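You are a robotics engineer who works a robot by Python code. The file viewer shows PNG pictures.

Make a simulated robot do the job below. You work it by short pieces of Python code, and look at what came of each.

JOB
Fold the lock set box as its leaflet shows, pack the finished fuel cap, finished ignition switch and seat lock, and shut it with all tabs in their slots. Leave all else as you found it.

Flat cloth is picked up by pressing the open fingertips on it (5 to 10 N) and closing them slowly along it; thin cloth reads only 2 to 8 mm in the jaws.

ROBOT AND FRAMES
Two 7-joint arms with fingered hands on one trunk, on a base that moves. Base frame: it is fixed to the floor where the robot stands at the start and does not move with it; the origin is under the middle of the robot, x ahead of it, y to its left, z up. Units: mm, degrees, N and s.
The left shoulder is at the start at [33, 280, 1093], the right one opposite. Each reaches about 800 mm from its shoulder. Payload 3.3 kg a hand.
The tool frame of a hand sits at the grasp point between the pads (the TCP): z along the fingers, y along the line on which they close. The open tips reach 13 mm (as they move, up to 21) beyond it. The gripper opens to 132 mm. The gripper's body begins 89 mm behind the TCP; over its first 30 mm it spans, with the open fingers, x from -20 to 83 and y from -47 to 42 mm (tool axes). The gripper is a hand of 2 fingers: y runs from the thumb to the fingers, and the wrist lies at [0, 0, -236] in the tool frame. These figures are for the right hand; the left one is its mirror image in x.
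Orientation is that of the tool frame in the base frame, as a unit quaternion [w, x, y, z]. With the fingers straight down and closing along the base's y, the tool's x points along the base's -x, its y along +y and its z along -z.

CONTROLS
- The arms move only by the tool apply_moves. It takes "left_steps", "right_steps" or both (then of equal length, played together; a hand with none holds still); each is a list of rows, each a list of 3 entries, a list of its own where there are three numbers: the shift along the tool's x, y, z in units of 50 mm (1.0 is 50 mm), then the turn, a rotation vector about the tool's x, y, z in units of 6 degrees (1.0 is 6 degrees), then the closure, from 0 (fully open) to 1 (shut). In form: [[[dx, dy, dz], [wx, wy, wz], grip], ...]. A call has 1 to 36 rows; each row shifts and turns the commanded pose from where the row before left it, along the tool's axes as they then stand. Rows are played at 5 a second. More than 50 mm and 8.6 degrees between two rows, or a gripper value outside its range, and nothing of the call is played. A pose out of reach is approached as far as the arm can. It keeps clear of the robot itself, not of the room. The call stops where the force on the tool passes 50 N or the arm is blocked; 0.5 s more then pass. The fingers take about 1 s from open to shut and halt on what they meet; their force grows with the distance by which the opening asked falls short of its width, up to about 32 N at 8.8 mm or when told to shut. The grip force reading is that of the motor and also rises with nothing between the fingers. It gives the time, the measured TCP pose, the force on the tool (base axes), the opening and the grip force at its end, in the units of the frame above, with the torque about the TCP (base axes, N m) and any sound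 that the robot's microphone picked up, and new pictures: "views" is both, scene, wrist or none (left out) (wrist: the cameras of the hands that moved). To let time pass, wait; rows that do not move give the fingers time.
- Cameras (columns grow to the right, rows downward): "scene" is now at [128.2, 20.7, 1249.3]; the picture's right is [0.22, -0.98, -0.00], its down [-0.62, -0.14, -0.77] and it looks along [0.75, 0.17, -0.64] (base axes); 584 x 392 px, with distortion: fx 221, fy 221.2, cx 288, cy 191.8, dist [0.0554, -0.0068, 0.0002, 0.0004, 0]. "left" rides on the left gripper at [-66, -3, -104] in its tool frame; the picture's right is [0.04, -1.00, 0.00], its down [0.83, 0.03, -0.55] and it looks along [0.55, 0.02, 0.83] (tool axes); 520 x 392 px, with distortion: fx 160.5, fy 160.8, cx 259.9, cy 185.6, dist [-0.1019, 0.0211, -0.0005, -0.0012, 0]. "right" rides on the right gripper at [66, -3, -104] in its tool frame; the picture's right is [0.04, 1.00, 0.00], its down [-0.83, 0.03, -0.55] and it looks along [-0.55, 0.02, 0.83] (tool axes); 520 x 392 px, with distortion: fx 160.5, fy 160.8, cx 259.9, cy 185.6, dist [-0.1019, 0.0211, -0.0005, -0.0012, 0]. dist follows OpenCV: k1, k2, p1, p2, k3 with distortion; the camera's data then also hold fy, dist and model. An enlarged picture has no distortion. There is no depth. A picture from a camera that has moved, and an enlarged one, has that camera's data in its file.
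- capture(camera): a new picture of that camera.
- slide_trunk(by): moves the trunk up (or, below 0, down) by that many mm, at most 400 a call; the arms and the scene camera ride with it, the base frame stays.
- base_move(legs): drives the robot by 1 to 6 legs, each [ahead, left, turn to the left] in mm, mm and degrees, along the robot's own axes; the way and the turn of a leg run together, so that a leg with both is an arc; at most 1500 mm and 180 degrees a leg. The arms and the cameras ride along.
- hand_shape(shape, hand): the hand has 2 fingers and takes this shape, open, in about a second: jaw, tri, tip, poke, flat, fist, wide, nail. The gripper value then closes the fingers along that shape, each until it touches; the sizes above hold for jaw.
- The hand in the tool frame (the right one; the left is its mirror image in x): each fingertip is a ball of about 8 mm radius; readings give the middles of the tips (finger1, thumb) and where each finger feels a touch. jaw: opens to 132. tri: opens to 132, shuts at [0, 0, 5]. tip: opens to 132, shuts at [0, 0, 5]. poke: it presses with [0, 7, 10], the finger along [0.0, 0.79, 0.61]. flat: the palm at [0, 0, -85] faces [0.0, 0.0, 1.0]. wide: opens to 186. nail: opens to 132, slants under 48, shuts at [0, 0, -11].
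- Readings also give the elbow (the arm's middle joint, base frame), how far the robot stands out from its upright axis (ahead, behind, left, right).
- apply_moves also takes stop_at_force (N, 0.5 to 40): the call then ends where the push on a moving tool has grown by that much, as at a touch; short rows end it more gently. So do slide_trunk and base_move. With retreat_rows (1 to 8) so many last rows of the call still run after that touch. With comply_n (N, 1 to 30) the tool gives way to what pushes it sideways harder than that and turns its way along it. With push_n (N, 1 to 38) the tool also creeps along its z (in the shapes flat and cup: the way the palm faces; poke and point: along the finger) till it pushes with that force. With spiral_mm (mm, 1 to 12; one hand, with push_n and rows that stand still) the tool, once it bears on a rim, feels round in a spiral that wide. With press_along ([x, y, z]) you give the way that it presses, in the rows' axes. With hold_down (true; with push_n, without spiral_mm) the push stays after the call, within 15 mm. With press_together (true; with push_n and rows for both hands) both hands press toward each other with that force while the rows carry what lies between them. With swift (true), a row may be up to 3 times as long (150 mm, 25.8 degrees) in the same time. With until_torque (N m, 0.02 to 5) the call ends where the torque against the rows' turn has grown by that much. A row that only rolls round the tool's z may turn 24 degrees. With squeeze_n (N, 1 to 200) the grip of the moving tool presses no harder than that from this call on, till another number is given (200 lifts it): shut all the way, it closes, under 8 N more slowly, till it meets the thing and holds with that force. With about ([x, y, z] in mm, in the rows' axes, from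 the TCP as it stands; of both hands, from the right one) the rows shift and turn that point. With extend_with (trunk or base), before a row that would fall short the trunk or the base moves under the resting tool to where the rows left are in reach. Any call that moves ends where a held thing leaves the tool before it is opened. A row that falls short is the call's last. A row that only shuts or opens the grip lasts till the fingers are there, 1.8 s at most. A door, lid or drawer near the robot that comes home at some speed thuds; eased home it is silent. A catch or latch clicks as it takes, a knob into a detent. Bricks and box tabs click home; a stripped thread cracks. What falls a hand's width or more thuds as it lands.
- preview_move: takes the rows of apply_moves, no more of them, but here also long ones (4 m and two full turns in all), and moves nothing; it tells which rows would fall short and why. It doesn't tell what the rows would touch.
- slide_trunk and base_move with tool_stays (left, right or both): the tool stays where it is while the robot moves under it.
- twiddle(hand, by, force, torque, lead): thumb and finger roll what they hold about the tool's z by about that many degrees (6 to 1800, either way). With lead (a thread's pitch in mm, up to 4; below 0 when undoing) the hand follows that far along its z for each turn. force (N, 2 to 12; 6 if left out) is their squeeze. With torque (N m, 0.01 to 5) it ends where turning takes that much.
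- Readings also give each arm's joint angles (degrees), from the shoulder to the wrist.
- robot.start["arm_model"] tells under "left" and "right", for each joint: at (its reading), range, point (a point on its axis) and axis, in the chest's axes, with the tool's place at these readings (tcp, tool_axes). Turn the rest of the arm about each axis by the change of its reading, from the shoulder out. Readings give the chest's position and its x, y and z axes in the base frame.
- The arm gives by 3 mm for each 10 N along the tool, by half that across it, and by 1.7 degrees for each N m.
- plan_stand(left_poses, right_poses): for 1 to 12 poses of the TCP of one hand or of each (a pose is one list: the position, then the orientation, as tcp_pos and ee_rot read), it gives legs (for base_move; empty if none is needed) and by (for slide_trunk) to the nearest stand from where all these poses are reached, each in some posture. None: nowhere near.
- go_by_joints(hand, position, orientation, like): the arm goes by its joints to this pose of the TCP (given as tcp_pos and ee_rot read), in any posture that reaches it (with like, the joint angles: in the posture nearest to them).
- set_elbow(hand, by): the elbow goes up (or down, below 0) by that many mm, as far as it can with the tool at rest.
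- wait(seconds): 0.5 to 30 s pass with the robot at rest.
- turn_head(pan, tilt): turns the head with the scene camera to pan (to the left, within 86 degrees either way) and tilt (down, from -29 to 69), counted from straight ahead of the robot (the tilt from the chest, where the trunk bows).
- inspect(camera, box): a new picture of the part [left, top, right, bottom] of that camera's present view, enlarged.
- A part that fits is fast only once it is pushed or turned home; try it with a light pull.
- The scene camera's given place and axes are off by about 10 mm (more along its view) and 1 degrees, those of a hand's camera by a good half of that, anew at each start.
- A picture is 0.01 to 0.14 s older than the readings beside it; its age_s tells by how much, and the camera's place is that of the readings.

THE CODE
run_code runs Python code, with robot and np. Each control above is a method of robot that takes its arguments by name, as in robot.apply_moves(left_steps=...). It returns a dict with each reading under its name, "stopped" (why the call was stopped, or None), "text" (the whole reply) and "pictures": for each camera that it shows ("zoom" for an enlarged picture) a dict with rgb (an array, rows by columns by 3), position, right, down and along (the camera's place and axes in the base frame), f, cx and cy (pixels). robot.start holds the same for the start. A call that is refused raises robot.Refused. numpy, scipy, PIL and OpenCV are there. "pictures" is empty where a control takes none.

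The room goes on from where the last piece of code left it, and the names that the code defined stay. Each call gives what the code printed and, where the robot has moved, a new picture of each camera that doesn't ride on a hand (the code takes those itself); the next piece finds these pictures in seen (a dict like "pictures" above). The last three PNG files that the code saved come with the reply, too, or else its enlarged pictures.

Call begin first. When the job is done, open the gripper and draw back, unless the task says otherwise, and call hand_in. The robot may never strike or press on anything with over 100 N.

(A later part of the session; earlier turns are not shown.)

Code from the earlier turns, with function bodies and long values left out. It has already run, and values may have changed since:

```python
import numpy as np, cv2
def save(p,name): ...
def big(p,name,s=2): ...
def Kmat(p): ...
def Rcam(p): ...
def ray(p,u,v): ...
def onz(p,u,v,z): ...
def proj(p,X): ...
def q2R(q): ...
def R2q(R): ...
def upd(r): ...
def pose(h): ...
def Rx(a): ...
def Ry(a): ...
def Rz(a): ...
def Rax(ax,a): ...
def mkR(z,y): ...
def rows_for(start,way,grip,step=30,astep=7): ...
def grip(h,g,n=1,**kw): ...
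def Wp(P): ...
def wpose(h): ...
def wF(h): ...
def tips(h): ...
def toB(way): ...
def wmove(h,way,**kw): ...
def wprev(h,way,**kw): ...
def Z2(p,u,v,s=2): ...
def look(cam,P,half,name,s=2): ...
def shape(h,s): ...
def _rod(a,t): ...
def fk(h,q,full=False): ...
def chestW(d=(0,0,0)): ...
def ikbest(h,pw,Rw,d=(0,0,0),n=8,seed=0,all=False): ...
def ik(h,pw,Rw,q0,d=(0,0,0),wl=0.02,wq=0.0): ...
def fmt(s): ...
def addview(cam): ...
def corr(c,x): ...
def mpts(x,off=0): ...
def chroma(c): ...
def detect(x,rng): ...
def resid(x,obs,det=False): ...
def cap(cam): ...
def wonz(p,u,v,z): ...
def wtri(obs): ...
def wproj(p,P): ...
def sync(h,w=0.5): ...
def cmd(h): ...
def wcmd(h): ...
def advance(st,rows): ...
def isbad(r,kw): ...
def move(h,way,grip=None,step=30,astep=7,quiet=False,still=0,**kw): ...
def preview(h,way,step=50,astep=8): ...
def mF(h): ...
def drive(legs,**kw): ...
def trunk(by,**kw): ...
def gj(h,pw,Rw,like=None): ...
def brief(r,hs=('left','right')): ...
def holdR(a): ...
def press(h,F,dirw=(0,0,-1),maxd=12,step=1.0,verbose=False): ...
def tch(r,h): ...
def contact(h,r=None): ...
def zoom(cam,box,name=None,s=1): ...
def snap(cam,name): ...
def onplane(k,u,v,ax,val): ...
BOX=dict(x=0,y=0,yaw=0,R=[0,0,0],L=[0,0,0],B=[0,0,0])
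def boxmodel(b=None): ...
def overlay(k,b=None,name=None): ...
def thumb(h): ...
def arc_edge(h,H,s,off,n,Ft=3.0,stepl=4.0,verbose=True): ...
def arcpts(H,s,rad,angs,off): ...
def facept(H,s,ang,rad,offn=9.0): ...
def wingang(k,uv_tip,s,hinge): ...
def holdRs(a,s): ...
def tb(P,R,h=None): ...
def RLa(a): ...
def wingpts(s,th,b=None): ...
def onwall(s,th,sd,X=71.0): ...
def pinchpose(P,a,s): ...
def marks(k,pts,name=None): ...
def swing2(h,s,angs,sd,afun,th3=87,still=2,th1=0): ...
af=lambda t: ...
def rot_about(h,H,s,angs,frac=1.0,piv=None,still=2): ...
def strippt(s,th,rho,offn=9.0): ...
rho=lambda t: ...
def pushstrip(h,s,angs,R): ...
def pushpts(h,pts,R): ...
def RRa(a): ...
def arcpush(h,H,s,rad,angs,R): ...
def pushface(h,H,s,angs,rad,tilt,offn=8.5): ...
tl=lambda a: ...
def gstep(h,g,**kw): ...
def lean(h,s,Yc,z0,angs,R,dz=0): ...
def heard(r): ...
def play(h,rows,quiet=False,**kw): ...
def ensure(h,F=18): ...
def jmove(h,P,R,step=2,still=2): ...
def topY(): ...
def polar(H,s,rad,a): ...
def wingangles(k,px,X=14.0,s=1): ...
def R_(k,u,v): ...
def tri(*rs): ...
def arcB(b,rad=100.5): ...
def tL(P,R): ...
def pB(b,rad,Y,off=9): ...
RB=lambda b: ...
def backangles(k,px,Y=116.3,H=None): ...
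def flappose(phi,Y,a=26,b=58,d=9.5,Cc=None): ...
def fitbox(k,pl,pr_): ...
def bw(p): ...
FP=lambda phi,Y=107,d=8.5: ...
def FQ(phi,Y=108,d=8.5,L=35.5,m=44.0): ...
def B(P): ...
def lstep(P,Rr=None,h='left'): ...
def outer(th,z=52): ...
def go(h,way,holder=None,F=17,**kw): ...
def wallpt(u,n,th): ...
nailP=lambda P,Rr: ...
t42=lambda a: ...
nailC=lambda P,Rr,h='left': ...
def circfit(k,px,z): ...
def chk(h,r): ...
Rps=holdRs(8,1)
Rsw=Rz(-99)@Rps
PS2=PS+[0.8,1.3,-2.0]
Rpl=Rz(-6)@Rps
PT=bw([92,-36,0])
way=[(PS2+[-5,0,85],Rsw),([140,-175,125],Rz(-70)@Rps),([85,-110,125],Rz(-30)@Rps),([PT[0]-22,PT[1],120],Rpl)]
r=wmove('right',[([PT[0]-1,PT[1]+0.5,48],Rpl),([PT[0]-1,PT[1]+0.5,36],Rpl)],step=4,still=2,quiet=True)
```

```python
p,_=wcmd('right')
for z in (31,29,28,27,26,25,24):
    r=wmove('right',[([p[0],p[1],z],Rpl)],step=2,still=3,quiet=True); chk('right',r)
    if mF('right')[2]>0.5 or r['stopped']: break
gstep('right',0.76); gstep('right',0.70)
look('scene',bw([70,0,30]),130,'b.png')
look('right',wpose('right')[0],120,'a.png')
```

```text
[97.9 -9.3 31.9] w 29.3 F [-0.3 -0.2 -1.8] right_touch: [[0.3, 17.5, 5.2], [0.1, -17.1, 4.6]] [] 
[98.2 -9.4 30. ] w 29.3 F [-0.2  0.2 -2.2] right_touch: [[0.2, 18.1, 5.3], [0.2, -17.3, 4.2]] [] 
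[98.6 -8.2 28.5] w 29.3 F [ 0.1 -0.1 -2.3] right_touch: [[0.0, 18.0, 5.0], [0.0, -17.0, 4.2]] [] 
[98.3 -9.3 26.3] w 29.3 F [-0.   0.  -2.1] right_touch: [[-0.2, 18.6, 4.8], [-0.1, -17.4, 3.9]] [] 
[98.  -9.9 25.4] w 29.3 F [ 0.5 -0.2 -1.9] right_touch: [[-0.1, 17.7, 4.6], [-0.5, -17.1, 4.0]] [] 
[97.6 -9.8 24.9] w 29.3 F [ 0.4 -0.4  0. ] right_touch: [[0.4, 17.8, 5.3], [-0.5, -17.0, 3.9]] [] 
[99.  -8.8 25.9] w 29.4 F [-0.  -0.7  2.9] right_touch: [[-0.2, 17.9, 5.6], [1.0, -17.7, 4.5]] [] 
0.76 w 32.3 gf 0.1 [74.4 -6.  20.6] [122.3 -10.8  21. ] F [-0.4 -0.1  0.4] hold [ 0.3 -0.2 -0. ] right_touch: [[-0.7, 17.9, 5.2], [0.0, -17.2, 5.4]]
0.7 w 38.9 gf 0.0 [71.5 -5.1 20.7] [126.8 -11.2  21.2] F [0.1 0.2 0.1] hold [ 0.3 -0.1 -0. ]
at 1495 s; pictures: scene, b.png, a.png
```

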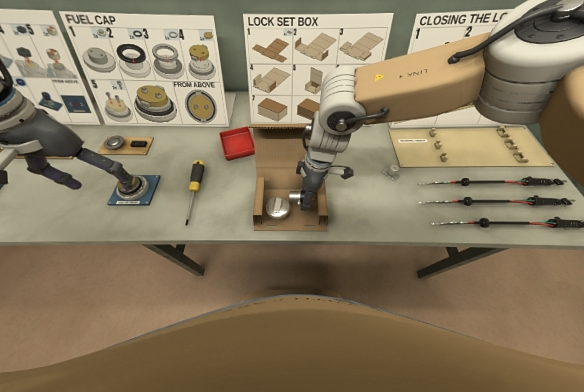

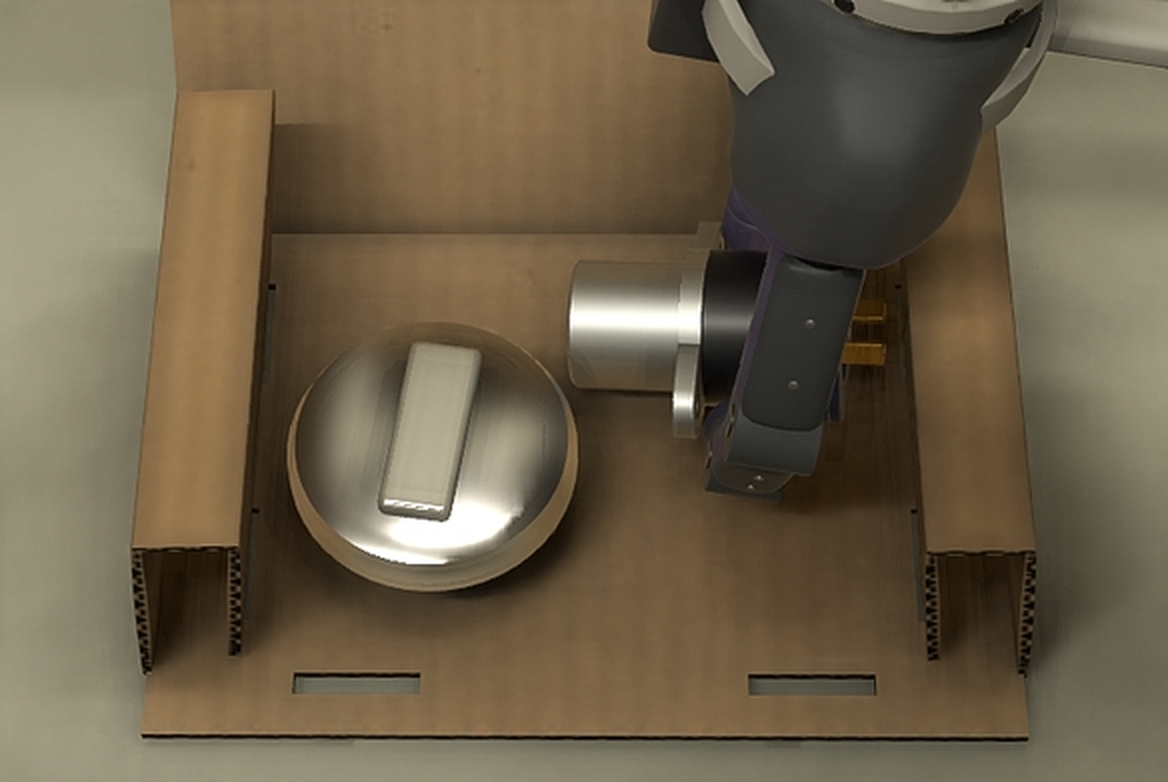

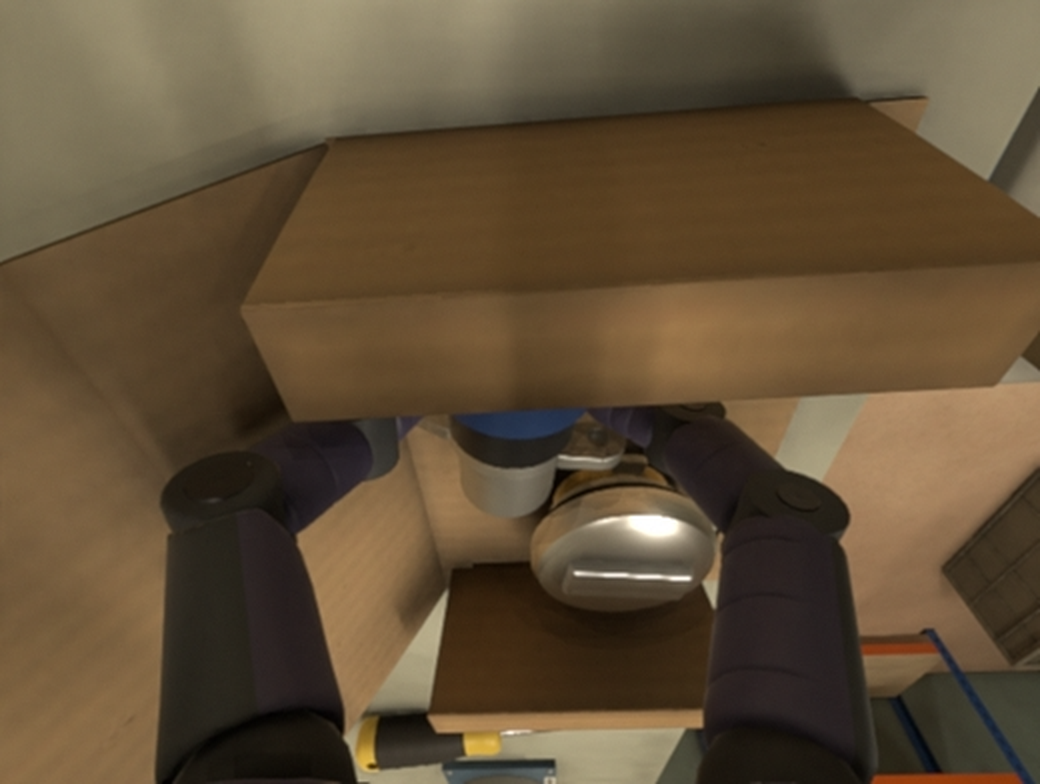

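```python
p,_=wcmd('right')
r=wmove('right',[(p+[0,0,8],Rpl,0.70),(p+[0,0,16],Rpl,0.66),(p+[-1,0,30],Rpl,0.64)],step=4,still=2,quiet=True); chk('right',r)
go('right',[(p+[-10,0,55],Rpl,0.64),(p+[-25,0,95],Rpl,0.64)],step=12)
look('right',bw([80,-20,20]),100,'a.png')
Rsl=Rz(-90+42)@Rps
wprev('right',[([90,-150,130],Rz(-30)@Rps),([185,-280,110],Rsl),([192,-272,30],Rsl)])
go('right',[([90,-150,130],Rz(-30)@Rps),([188,-276,95],Rsl)],step=30)
look('right',[192,-272,15],60,'c.png')
look('scene',bw([70,0,30]),130,'b.png')
```

```text
[97.4 -8.9 55.1] w 46.2 F [-0.1  0.2  0.3]  [] 
every row is in reach
right fingertips at the last pose, as now bent (base frame): [[778.0, -165.0, 825.0], [824.0, -209.0, 826.0]]
at 1504 s; pictures: scene, a.png, c.png, b.png
```

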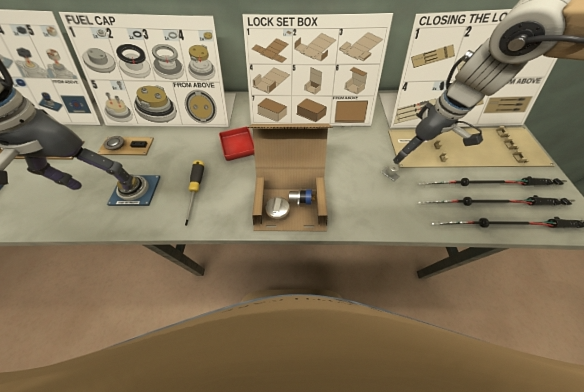

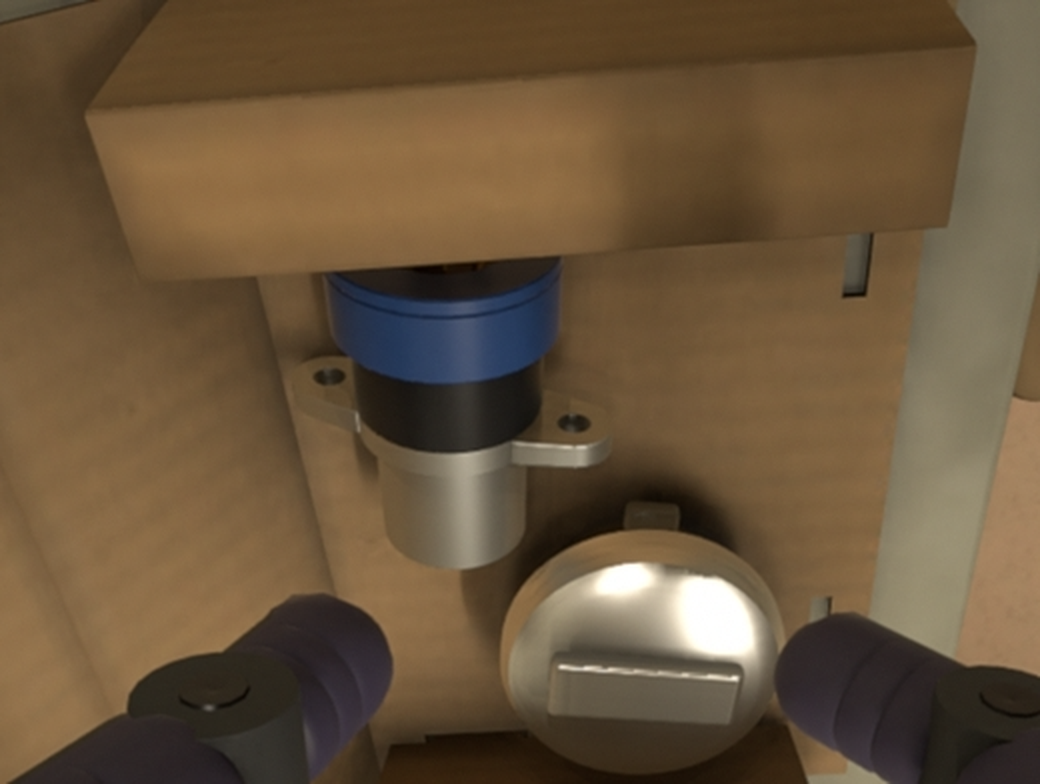

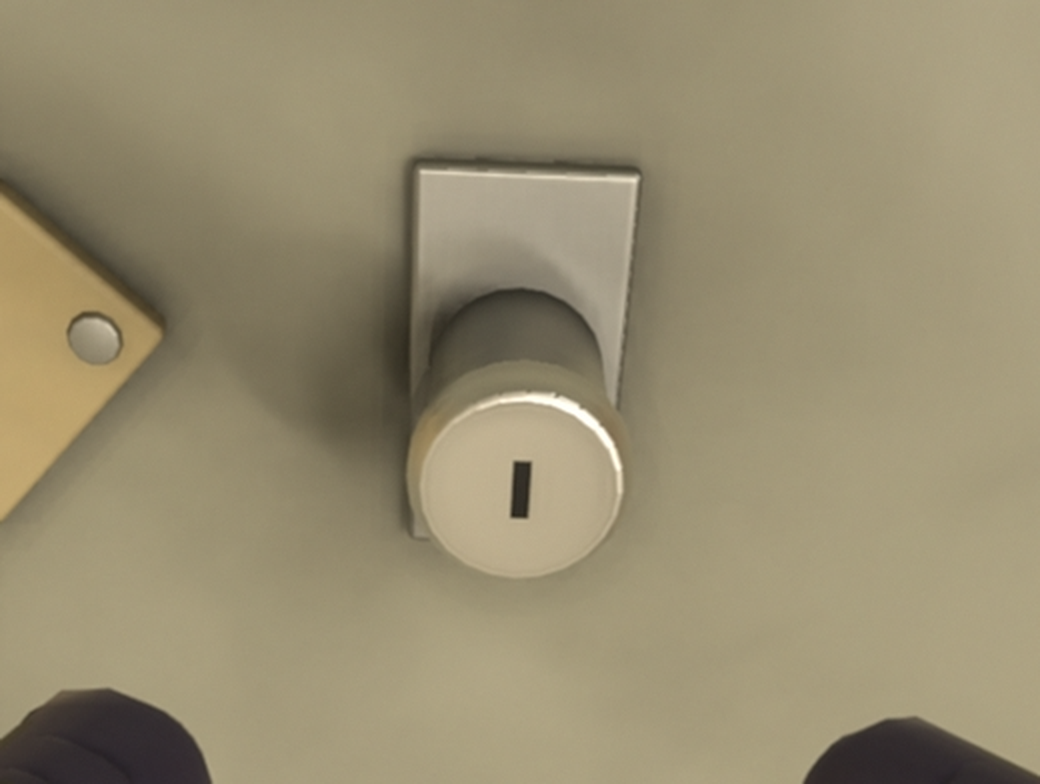

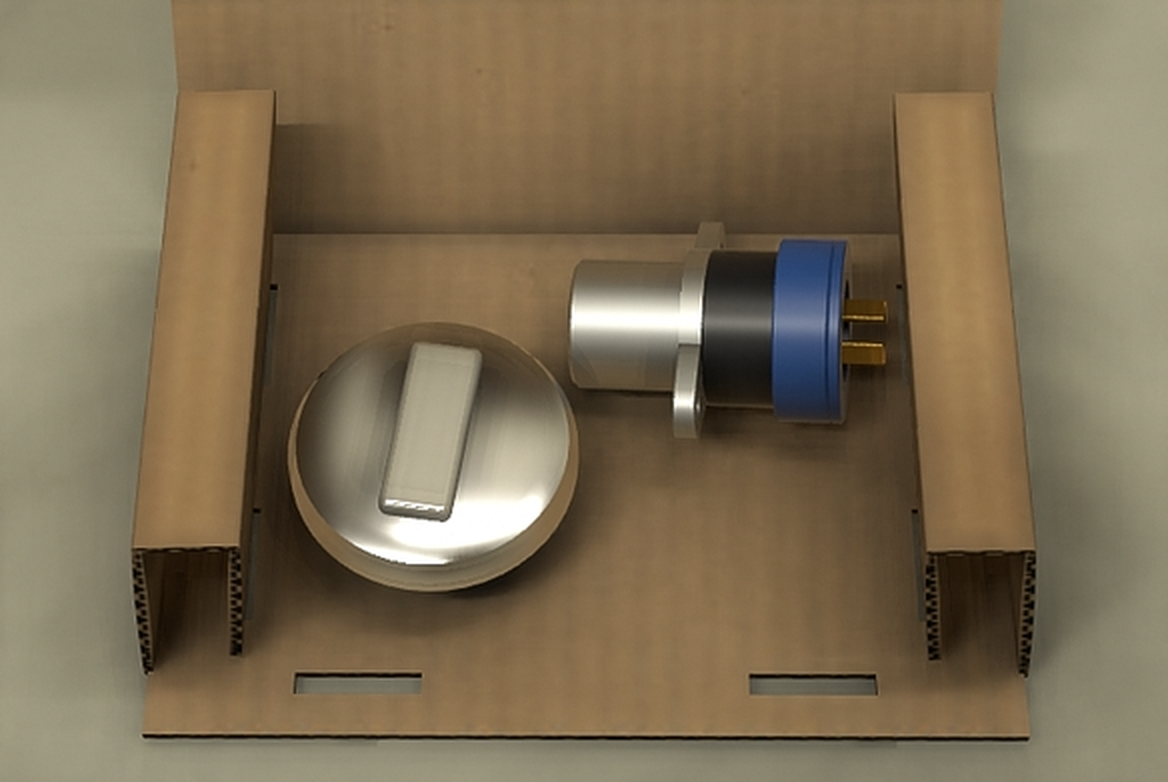

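```python
A_=[onplane('c',u,v,2,3) for u,v in [(416,166),(638,175),(412,535)]]; print(np.round(A_,1),(A_[1]+A_[2])/2, np.degrees(np.arctan2(*(A_[2]-A_[0])[[1,0]])))
print(onplane('c',520,488,2,32), circfit('c',[(407,480),(633,470),(520,361),(440,392),(600,392)],25))
LC=(A_[1]+A_[2])/2
Rp3=Ry(-8)@holdRs(4,1); Rk3=Rz(-48)@Rp3
PL=np.array([LC[0],LC[1],25.0])-Rk3@np.array([0,0,5.0])
wprev('right',[(PL+[0,0,40],Rk3),(PL,Rk3),(PL+[0,0,90],Rk3),([80,-150,115],Rz(-20)@Rp3),(bw([32,-45,110]),Rp3),(bw([32,-45,32]),Rp3)])
go('right',[(PL+[0,0,40],Rk3,0.68),(PL+[0,-0.7,12],Rk3,0.68),(PL+[0,-0.7,0],Rk3,0.68)],step=8)
print(wpose('right')[0],PL,tips('right'),mF('right'))
look('right',[LC[0],LC[1],25],50,'a.png')
look('scene',[LC[0],LC[1],25],60,'b.png')
```

```text
[[ 183.8 -296.1    3. ]
 [ 167.1 -277.6    3. ]
 [ 218.3 -264.8    3. ]] [ 192.7 -271.2    3. ] 42.21331928283368
[ 193.  -271.1   32. ] (array([ 194. , -269.9]), np.float64(12.7), 0.05)
every row is in reach
right fingertips at the last pose, as now bent (base frame): [[599.0, 52.0, 822.0], [662.0, 57.0, 833.0]]
[ 193.9 -272.2   32.7] [ 192.  -270.9   29.9] [array([ 176.1, -251.3,   24.2]), array([ 214.4, -294.5,   31.9])] [ 0.3  0.2 -0.3]
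at 1507 s; pictures: scene, a.png, b.png
```

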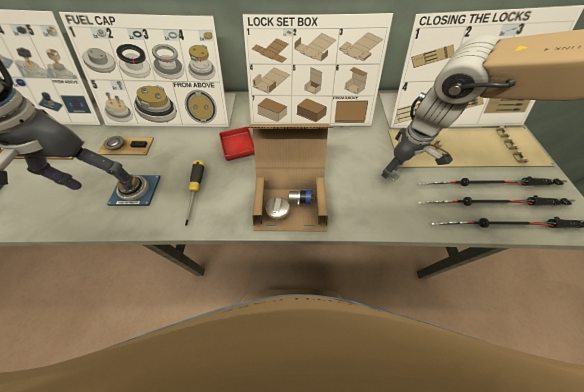

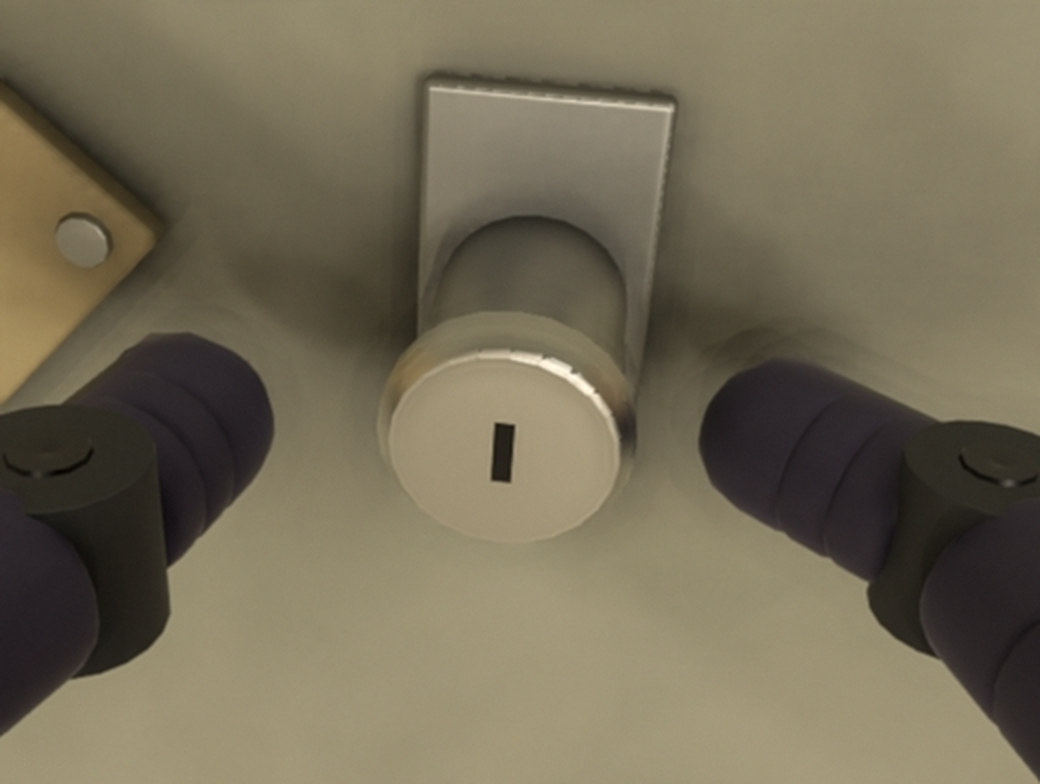

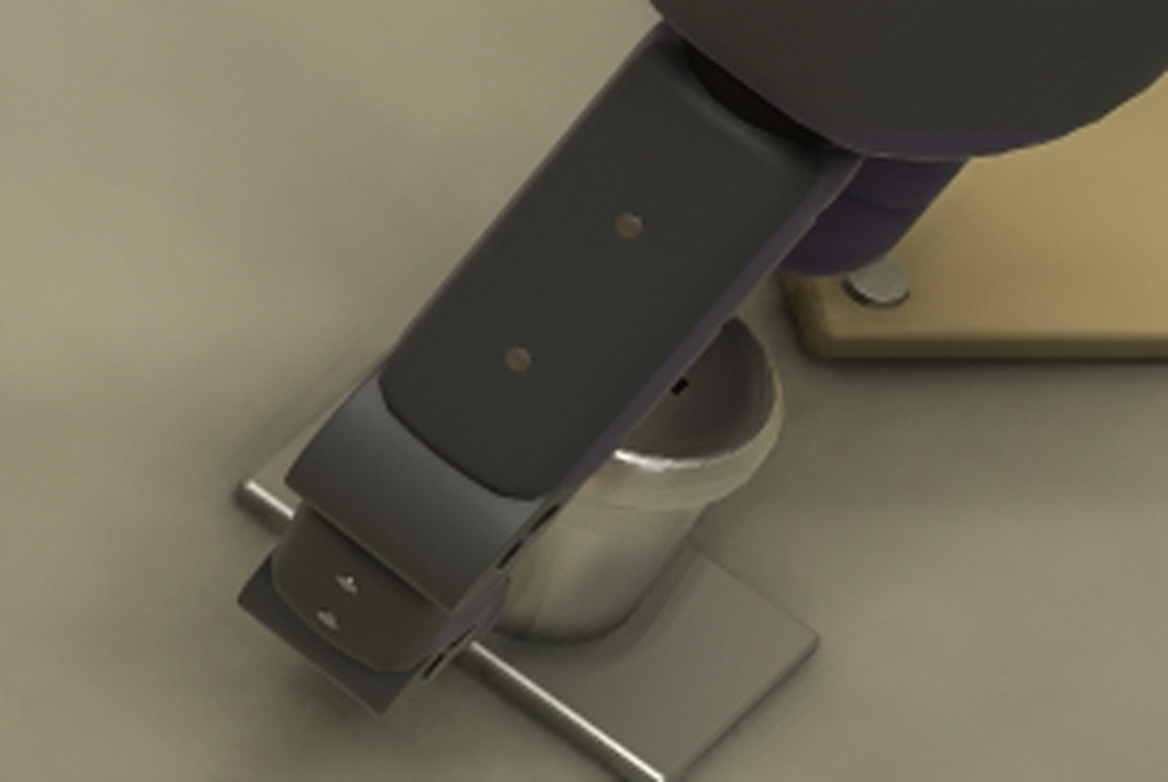

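```python
p,_=wcmd('right')
PL2=p+[-2.2,1.8,-8]
go('right',[(PL2,Rk3,0.72)],step=4)
print(wpose('right')[0],tips('right'),np.mean(tips('right'),0),mF('right'))
look('right',[LC[0],LC[1],22],50,'a.png')
```

```text
[ 191.4 -268.2   22.3] [array([ 174.7, -249.4,   13.5]), array([ 210.7, -288.3,   22.3])] [ 192.7 -268.9   17.9] [-0.4  0.3  0. ]
at 1508 s; pictures: scene, a.png
```

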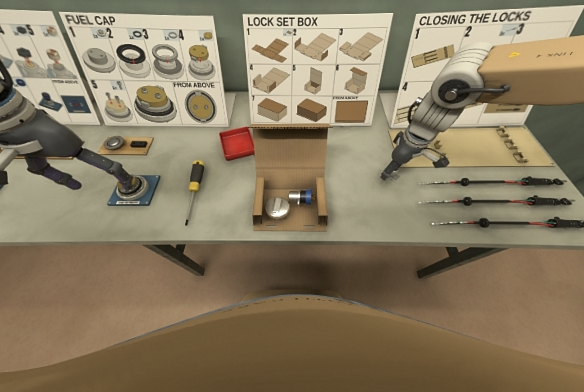

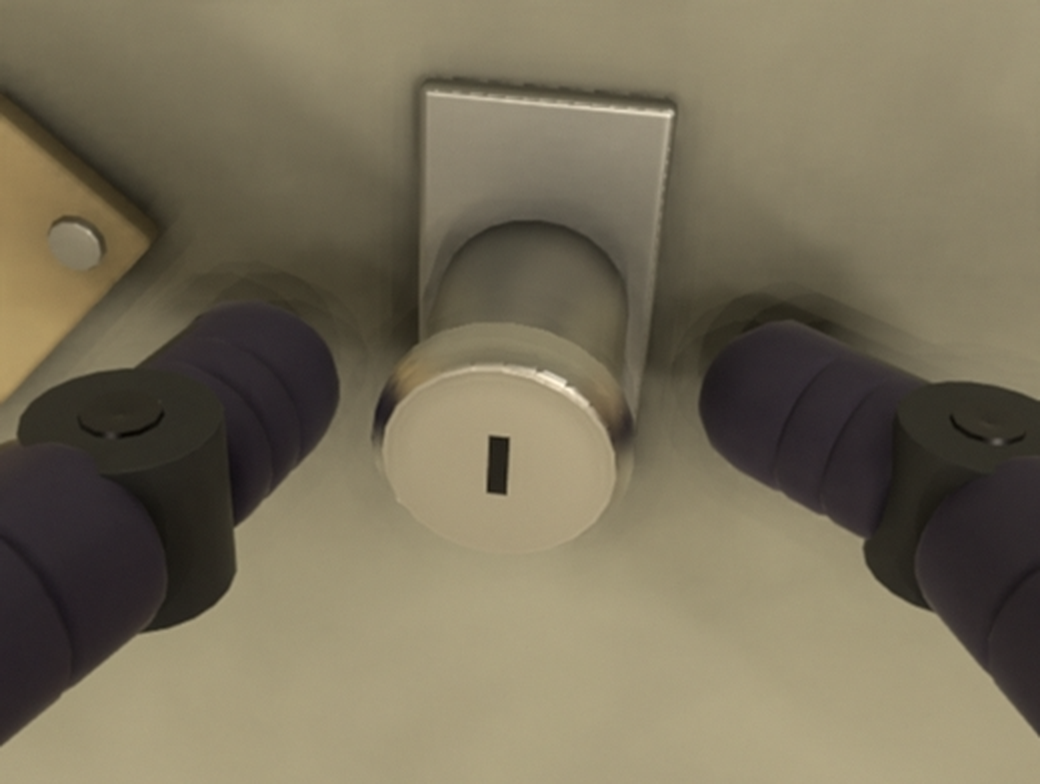

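```python
PL3=PL2+[-0.4,-1.2,0.8]
go('right',[(PL3,Rk3)],step=3)
gstep('right',0.80,squeeze_n=12); gstep('right',0.85); gstep('right',1.0)
look('right',[LC[0],LC[1],22],50,'a.png')
r=wmove('right',[(PL3+[0,0,15],Rk3)],step=4,still=4,quiet=True); chk('right',r)
look('right',[LC[0],LC[1],37],50,'b.png')
look('scene',[LC[0],LC[1],35],60,'c.png')
```

```text
0.8 w 25.0 gf 0.1 [ 176.7 -253.5   14.9] [ 205.6 -286.2   20.6] F [ 0.3 -0.2 -0.1] hold [-0.2 -0.   0.1] 
0.85 w 20.1 gf 1.9 [ 179.6 -256.7   15.9] [ 201.5 -282.6   21.7] F [-0.1  0.  -0.1] hold [ 0.3  0.1 -0.2] right_touch: [[1.2, 11.5, 4.9], [0.6, -11.2, 1.1]]
1.0 w 19.5 gf 11.3 [ 180.2 -257.9   16.8] [ 201.9 -281.5   20.8] F [-0.1  0.4  0.5] hold [ 0.  -0.1  0.1] right_touch: [[1.5, 10.3, 4.7], [0.6, -9.8, 1.8]]
[ 191.4 -270.2   38. ] w 19.2 F [ 0.1  0.  -0.8] right_touch: [[0.8, 11.0, 5.3], [0.8, -10.2, 3.0]] []
at 1515 s; pictures: scene, a.png, b.png, c.png
```

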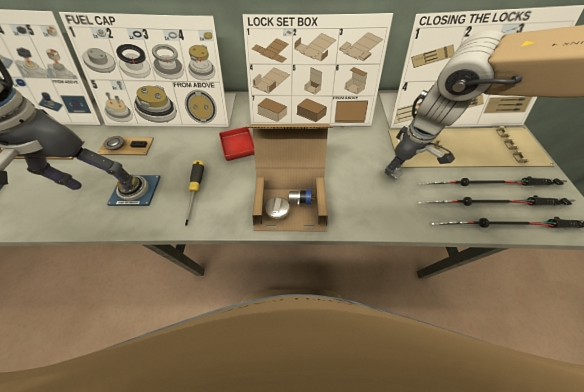

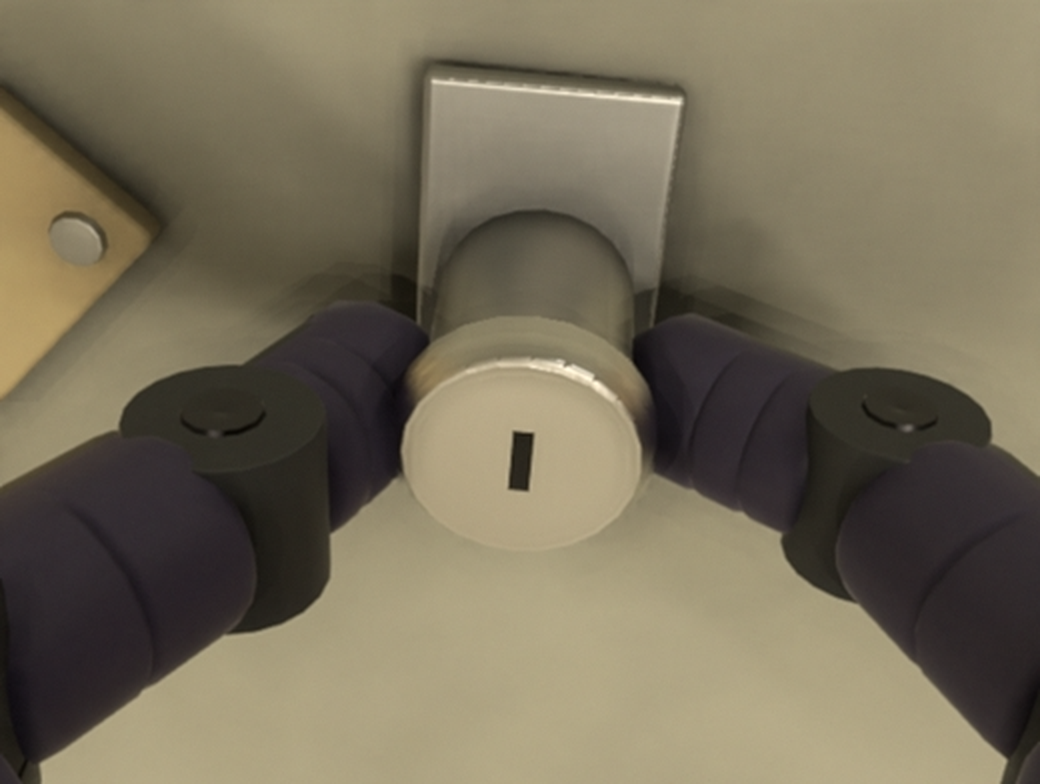

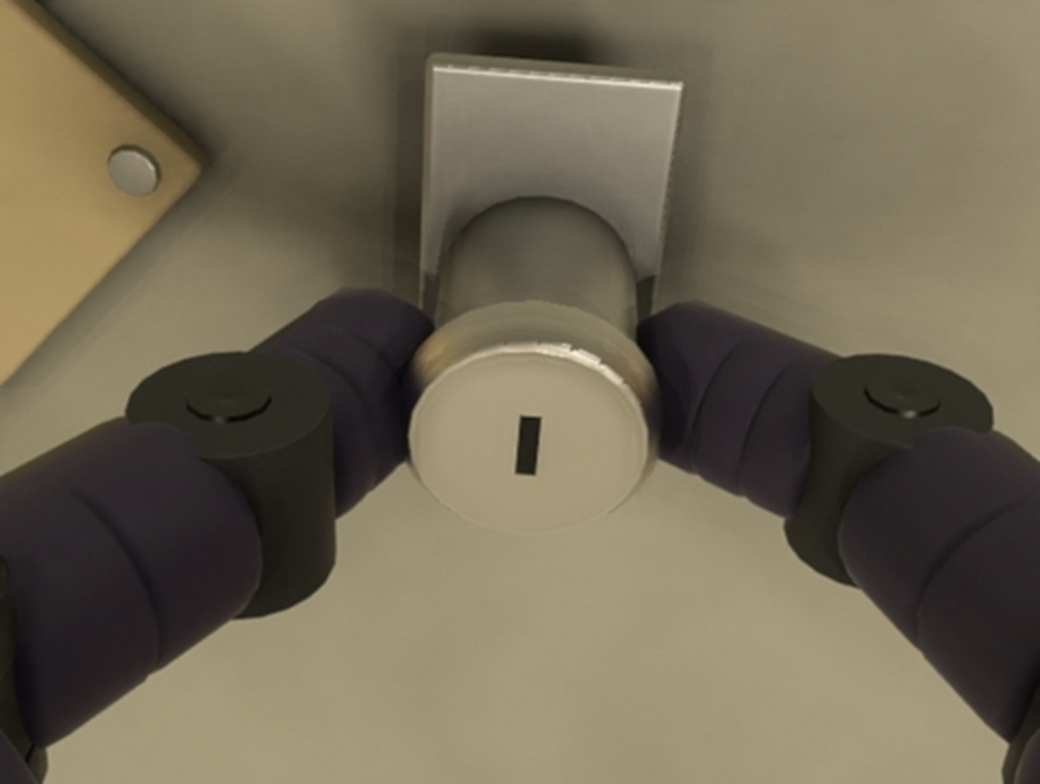

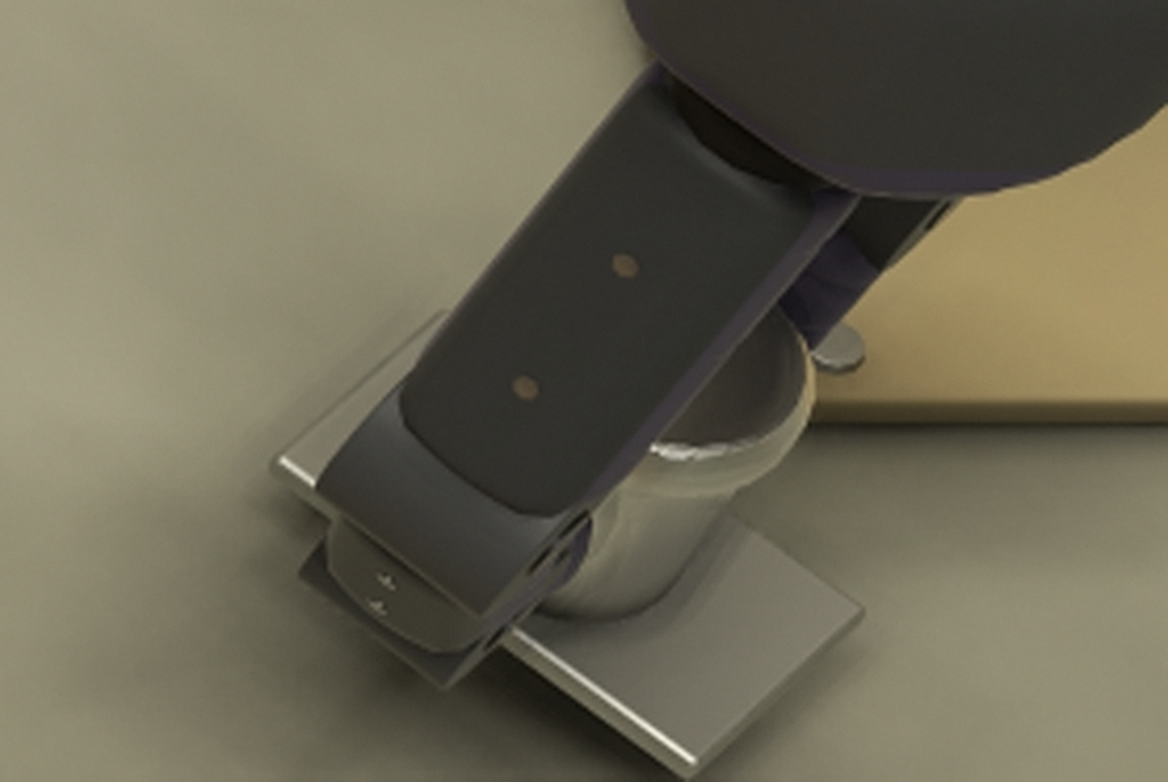

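```python
PT=bw([32,-41,0])
way=[(PL3+[-5,0,60],Rk3),([140,-220,110],Rz(-35)@Rp3),([60,-120,115],Rz(-10)@Rp3),([PT[0]-3,PT[1]+2,112],Rp3)]
r=wmove('right',way,step=14,astep=3.5,still=2,quiet=True); chk('right',r)
assert not r['stopped']
r=wmove('right',[([PT[0]-2,PT[1]+2,60],Rp3),([PT[0]-1,PT[1],36],Rp3)],step=7,still=2,quiet=True); chk('right',r)
look('right',wpose('right')[0],110,'a.png')
look('scene',bw([60,0,30]),130,'b.png')
```

```text
[ 37.8 -12.4 113.4] w 18.9 F [ 0.1  0.3 -1.1] right_touch: [[0.4, 9.7, 4.1], [1.2, -9.8, 3.8]] [] 
[ 38.7 -13.5  35.9] w 18.9 F [ 0.3 -0.3 -0.8] right_touch: [[1.2, 10.0, 3.7], [0.7, -9.5, 3.4]] []
at 1524 s; pictures: scene, a.png, b.png
```

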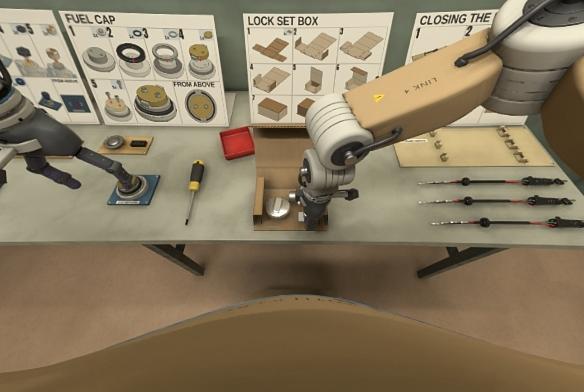

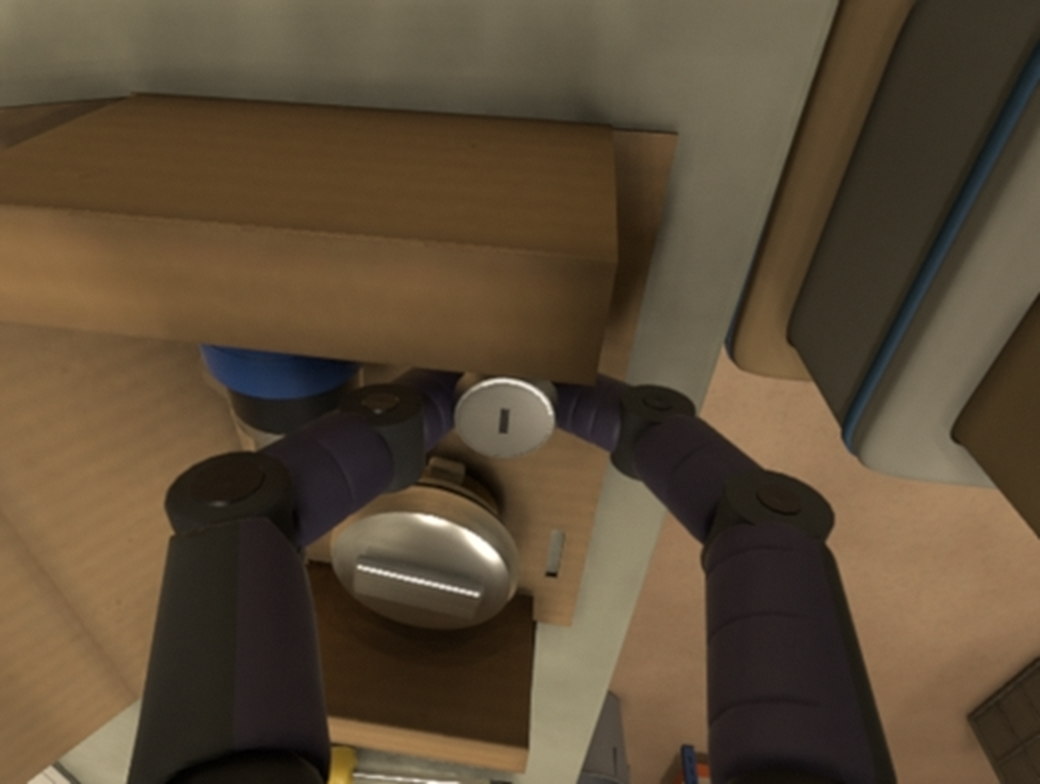

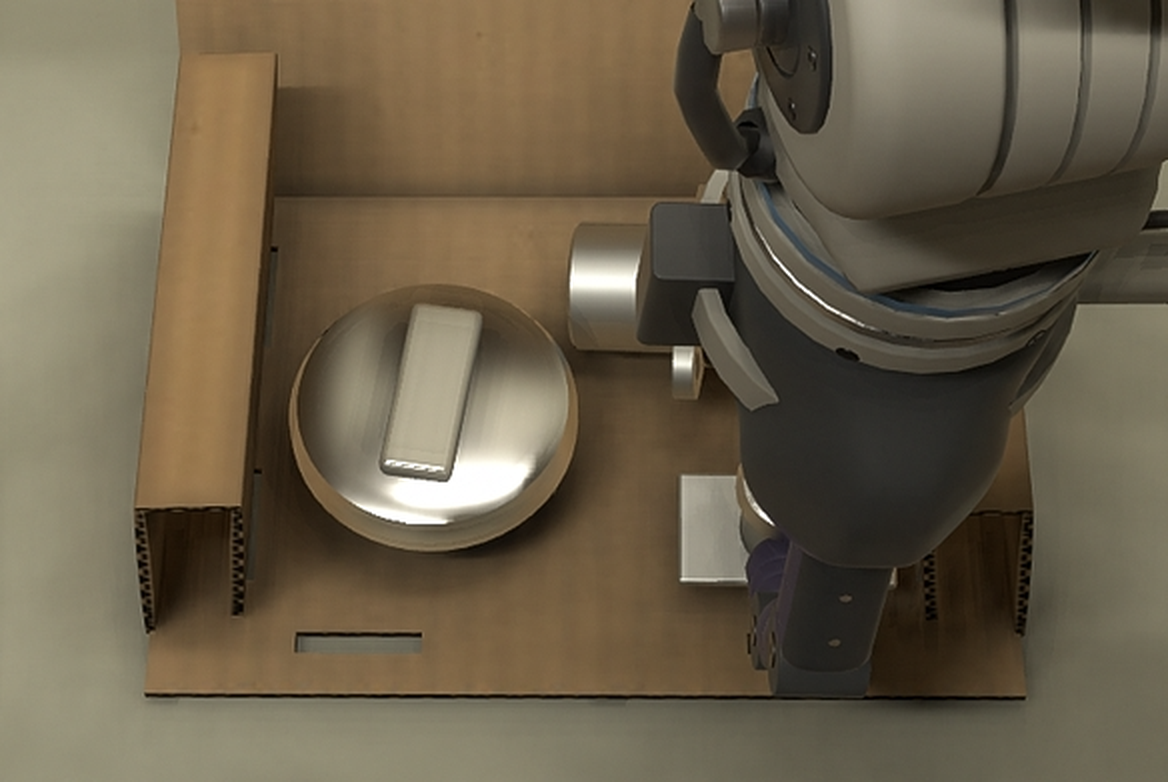

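```python
def tobox(P): return Rz(-BOX['yaw'])@(np.array(P,float)-[BOX['x'],BOX['y'],0])
fe=tobox(onplane('b',681,580,2,15)); print(fe, tobox(onplane('b',681,476,2,15)))
dx=float(np.clip(21.5-fe[0],-2,4)); print(dx)
p,_=wcmd('right')
for z in (31,28,26.5,25.5,24.5,23.5):
    r=wmove('right',[([p[0]+dx,p[1],z],Rp3)],step=2,still=3,quiet=True); chk('right',r)
    if mF('right')[2]>0.5 or r['stopped']: break
gstep('right',0.84); gstep('right',0.79)
look('scene',bw([60,0,30]),130,'b.png')
look('right',wpose('right')[0],110,'a.png')
```

```text
[ 21.7 -21.2  15. ] [ 47.  -21.6  15. ]
-0.19065730643765733
[ 38.1 -13.9  32.7] w 18.9 F [-0.4  0.2 -0.7] right_touch: [[0.6, 9.6, 3.8], [0.2, -10.1, 3.1]] [] 
[ 37.4 -14.6  29.5] w 18.9 F [ 0.2  0.2 -1. ] right_touch: [[0.8, 10.1, 3.9], [1.2, -9.8, 3.9]] [] 
[ 38.2 -14.4  28.9] w 18.9 F [-0.1  0.  -0.5] right_touch: [[0.5, 9.9, 3.5], [1.3, -9.8, 2.7]] [] 
[ 38.4 -14.9  28.8] w 18.9 F [-0.   0.2 -0.8] right_touch: [[1.1, 10.2, 4.7], [1.0, -10.3, 2.4]] [] 
[ 38.1 -14.9  26.9] w 18.9 F [ 0.   0.  -0.2] right_touch: [[0.4, 10.2, 4.7], [0.9, -9.9, 3.1]] [] 
[ 37.9 -13.9  27.2] w 19.4 F [0.3 0.4 1.5] right_touch: [[0.5, 9.7, 3.6], [1.1, -11.2, 2.7]] [] 
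0.84 w 21.7 gf 0.1 [ 21.8 -14.   19.6] [ 56.  -14.2  25.4] F [ 0.4 -0.2  1. ] hold [-0.   0.1  0.2] right_touch: [[1.5, 9.9, 4.6], [1.1, -11.7, 1.8]]
0.79 w 28.5 gf 0.0 [ 17.7 -14.1  17.8] [ 59.5 -13.7  24.6] F [-0.1 -0.4  0. ] hold [ 0.   0.1 -0.1]
at 1532 s; pictures: scene, b.png, a.png
```

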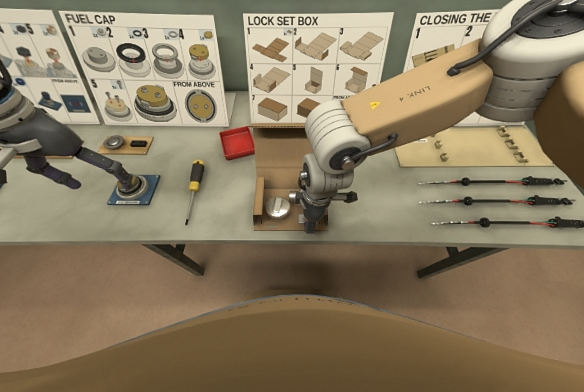

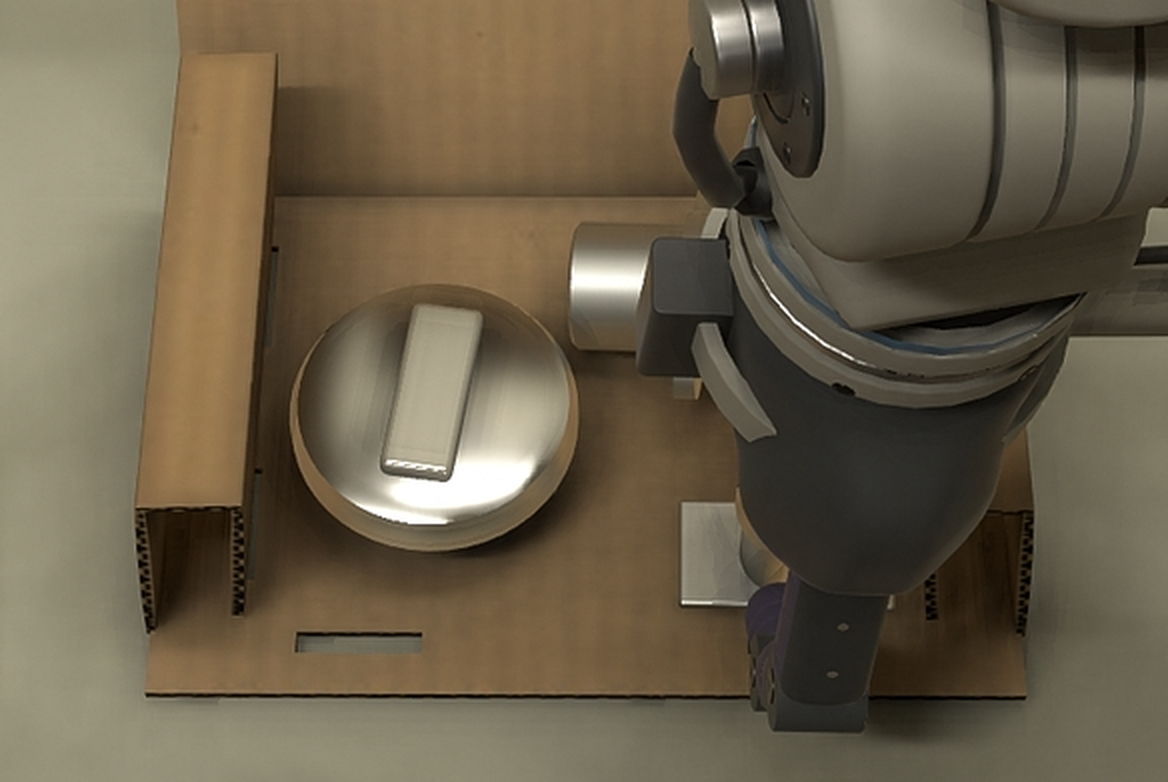

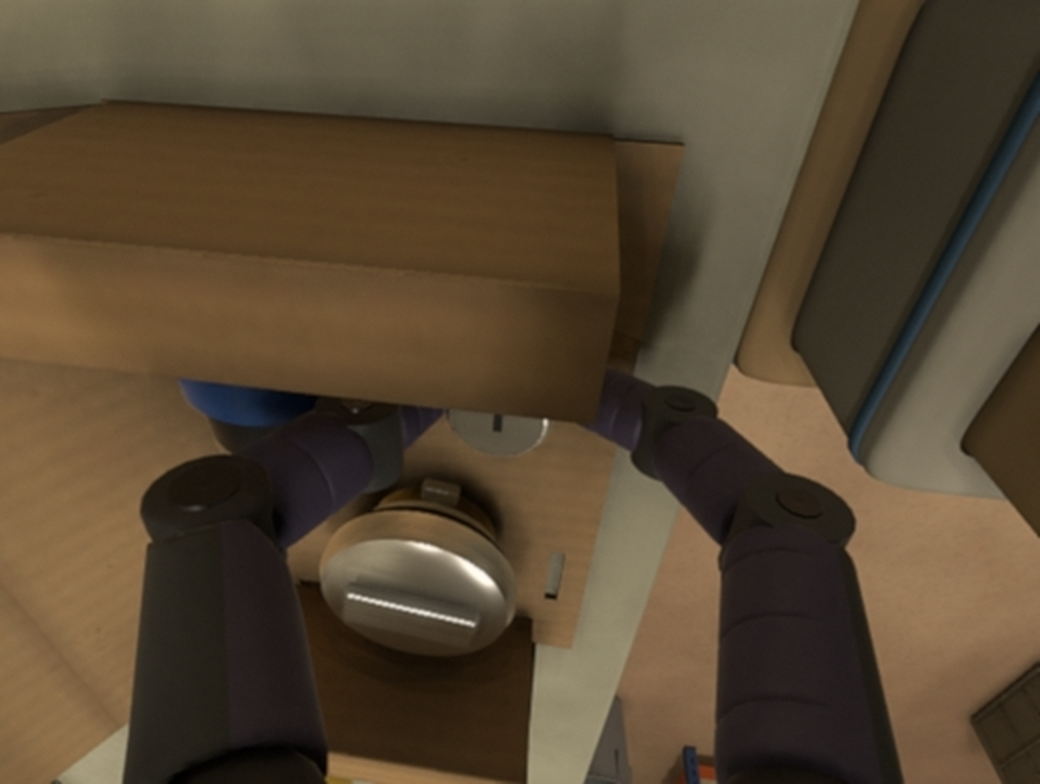

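```python
p,_=wcmd('right')
r=wmove('right',[(p+[0.7,0,2.5],Rp3,0.77)],step=2,still=2,quiet=True); chk('right',r)
r=wmove('right',[(p+[0.7,0,4],Rp3,0.735)],step=2,still=3,quiet=True); chk('right',r); print(tips('right'))
r=wmove('right',[(p+[0.7,0,14],Rp3,0.735),(p+[0,0,30],Rp3,0.735)],step=4,still=2,quiet=True); chk('right',r)
go('right',[(p+[-5,0,95],Rp3)],step=12)
look('right',bw([60,-10,20]),110,'a.png')
go('right',[([60,-170,150],Rz(-30)@Rp3)],step=25)
look('scene',bw([60,0,30]),130,'b.png')
look('scene',[420,20,150],170,'c.png')
```

```text
[ 38.2 -13.7  26.9] w 29.7 F [0.2 0.3 0.2]  [] 
[ 39.3 -14.6  28.3] w 33.0 F [0.1 0.3 0.1]  [] 
[array([ 15.3, -15.4,  20.2]), array([ 66.1, -15. ,  26.4])]
[ 37.7 -14.9  55.3] w 33.0 F [-0.2  0.3  0.1]  []
at 1539 s; pictures: scene, a.png, b.png, c.png
```

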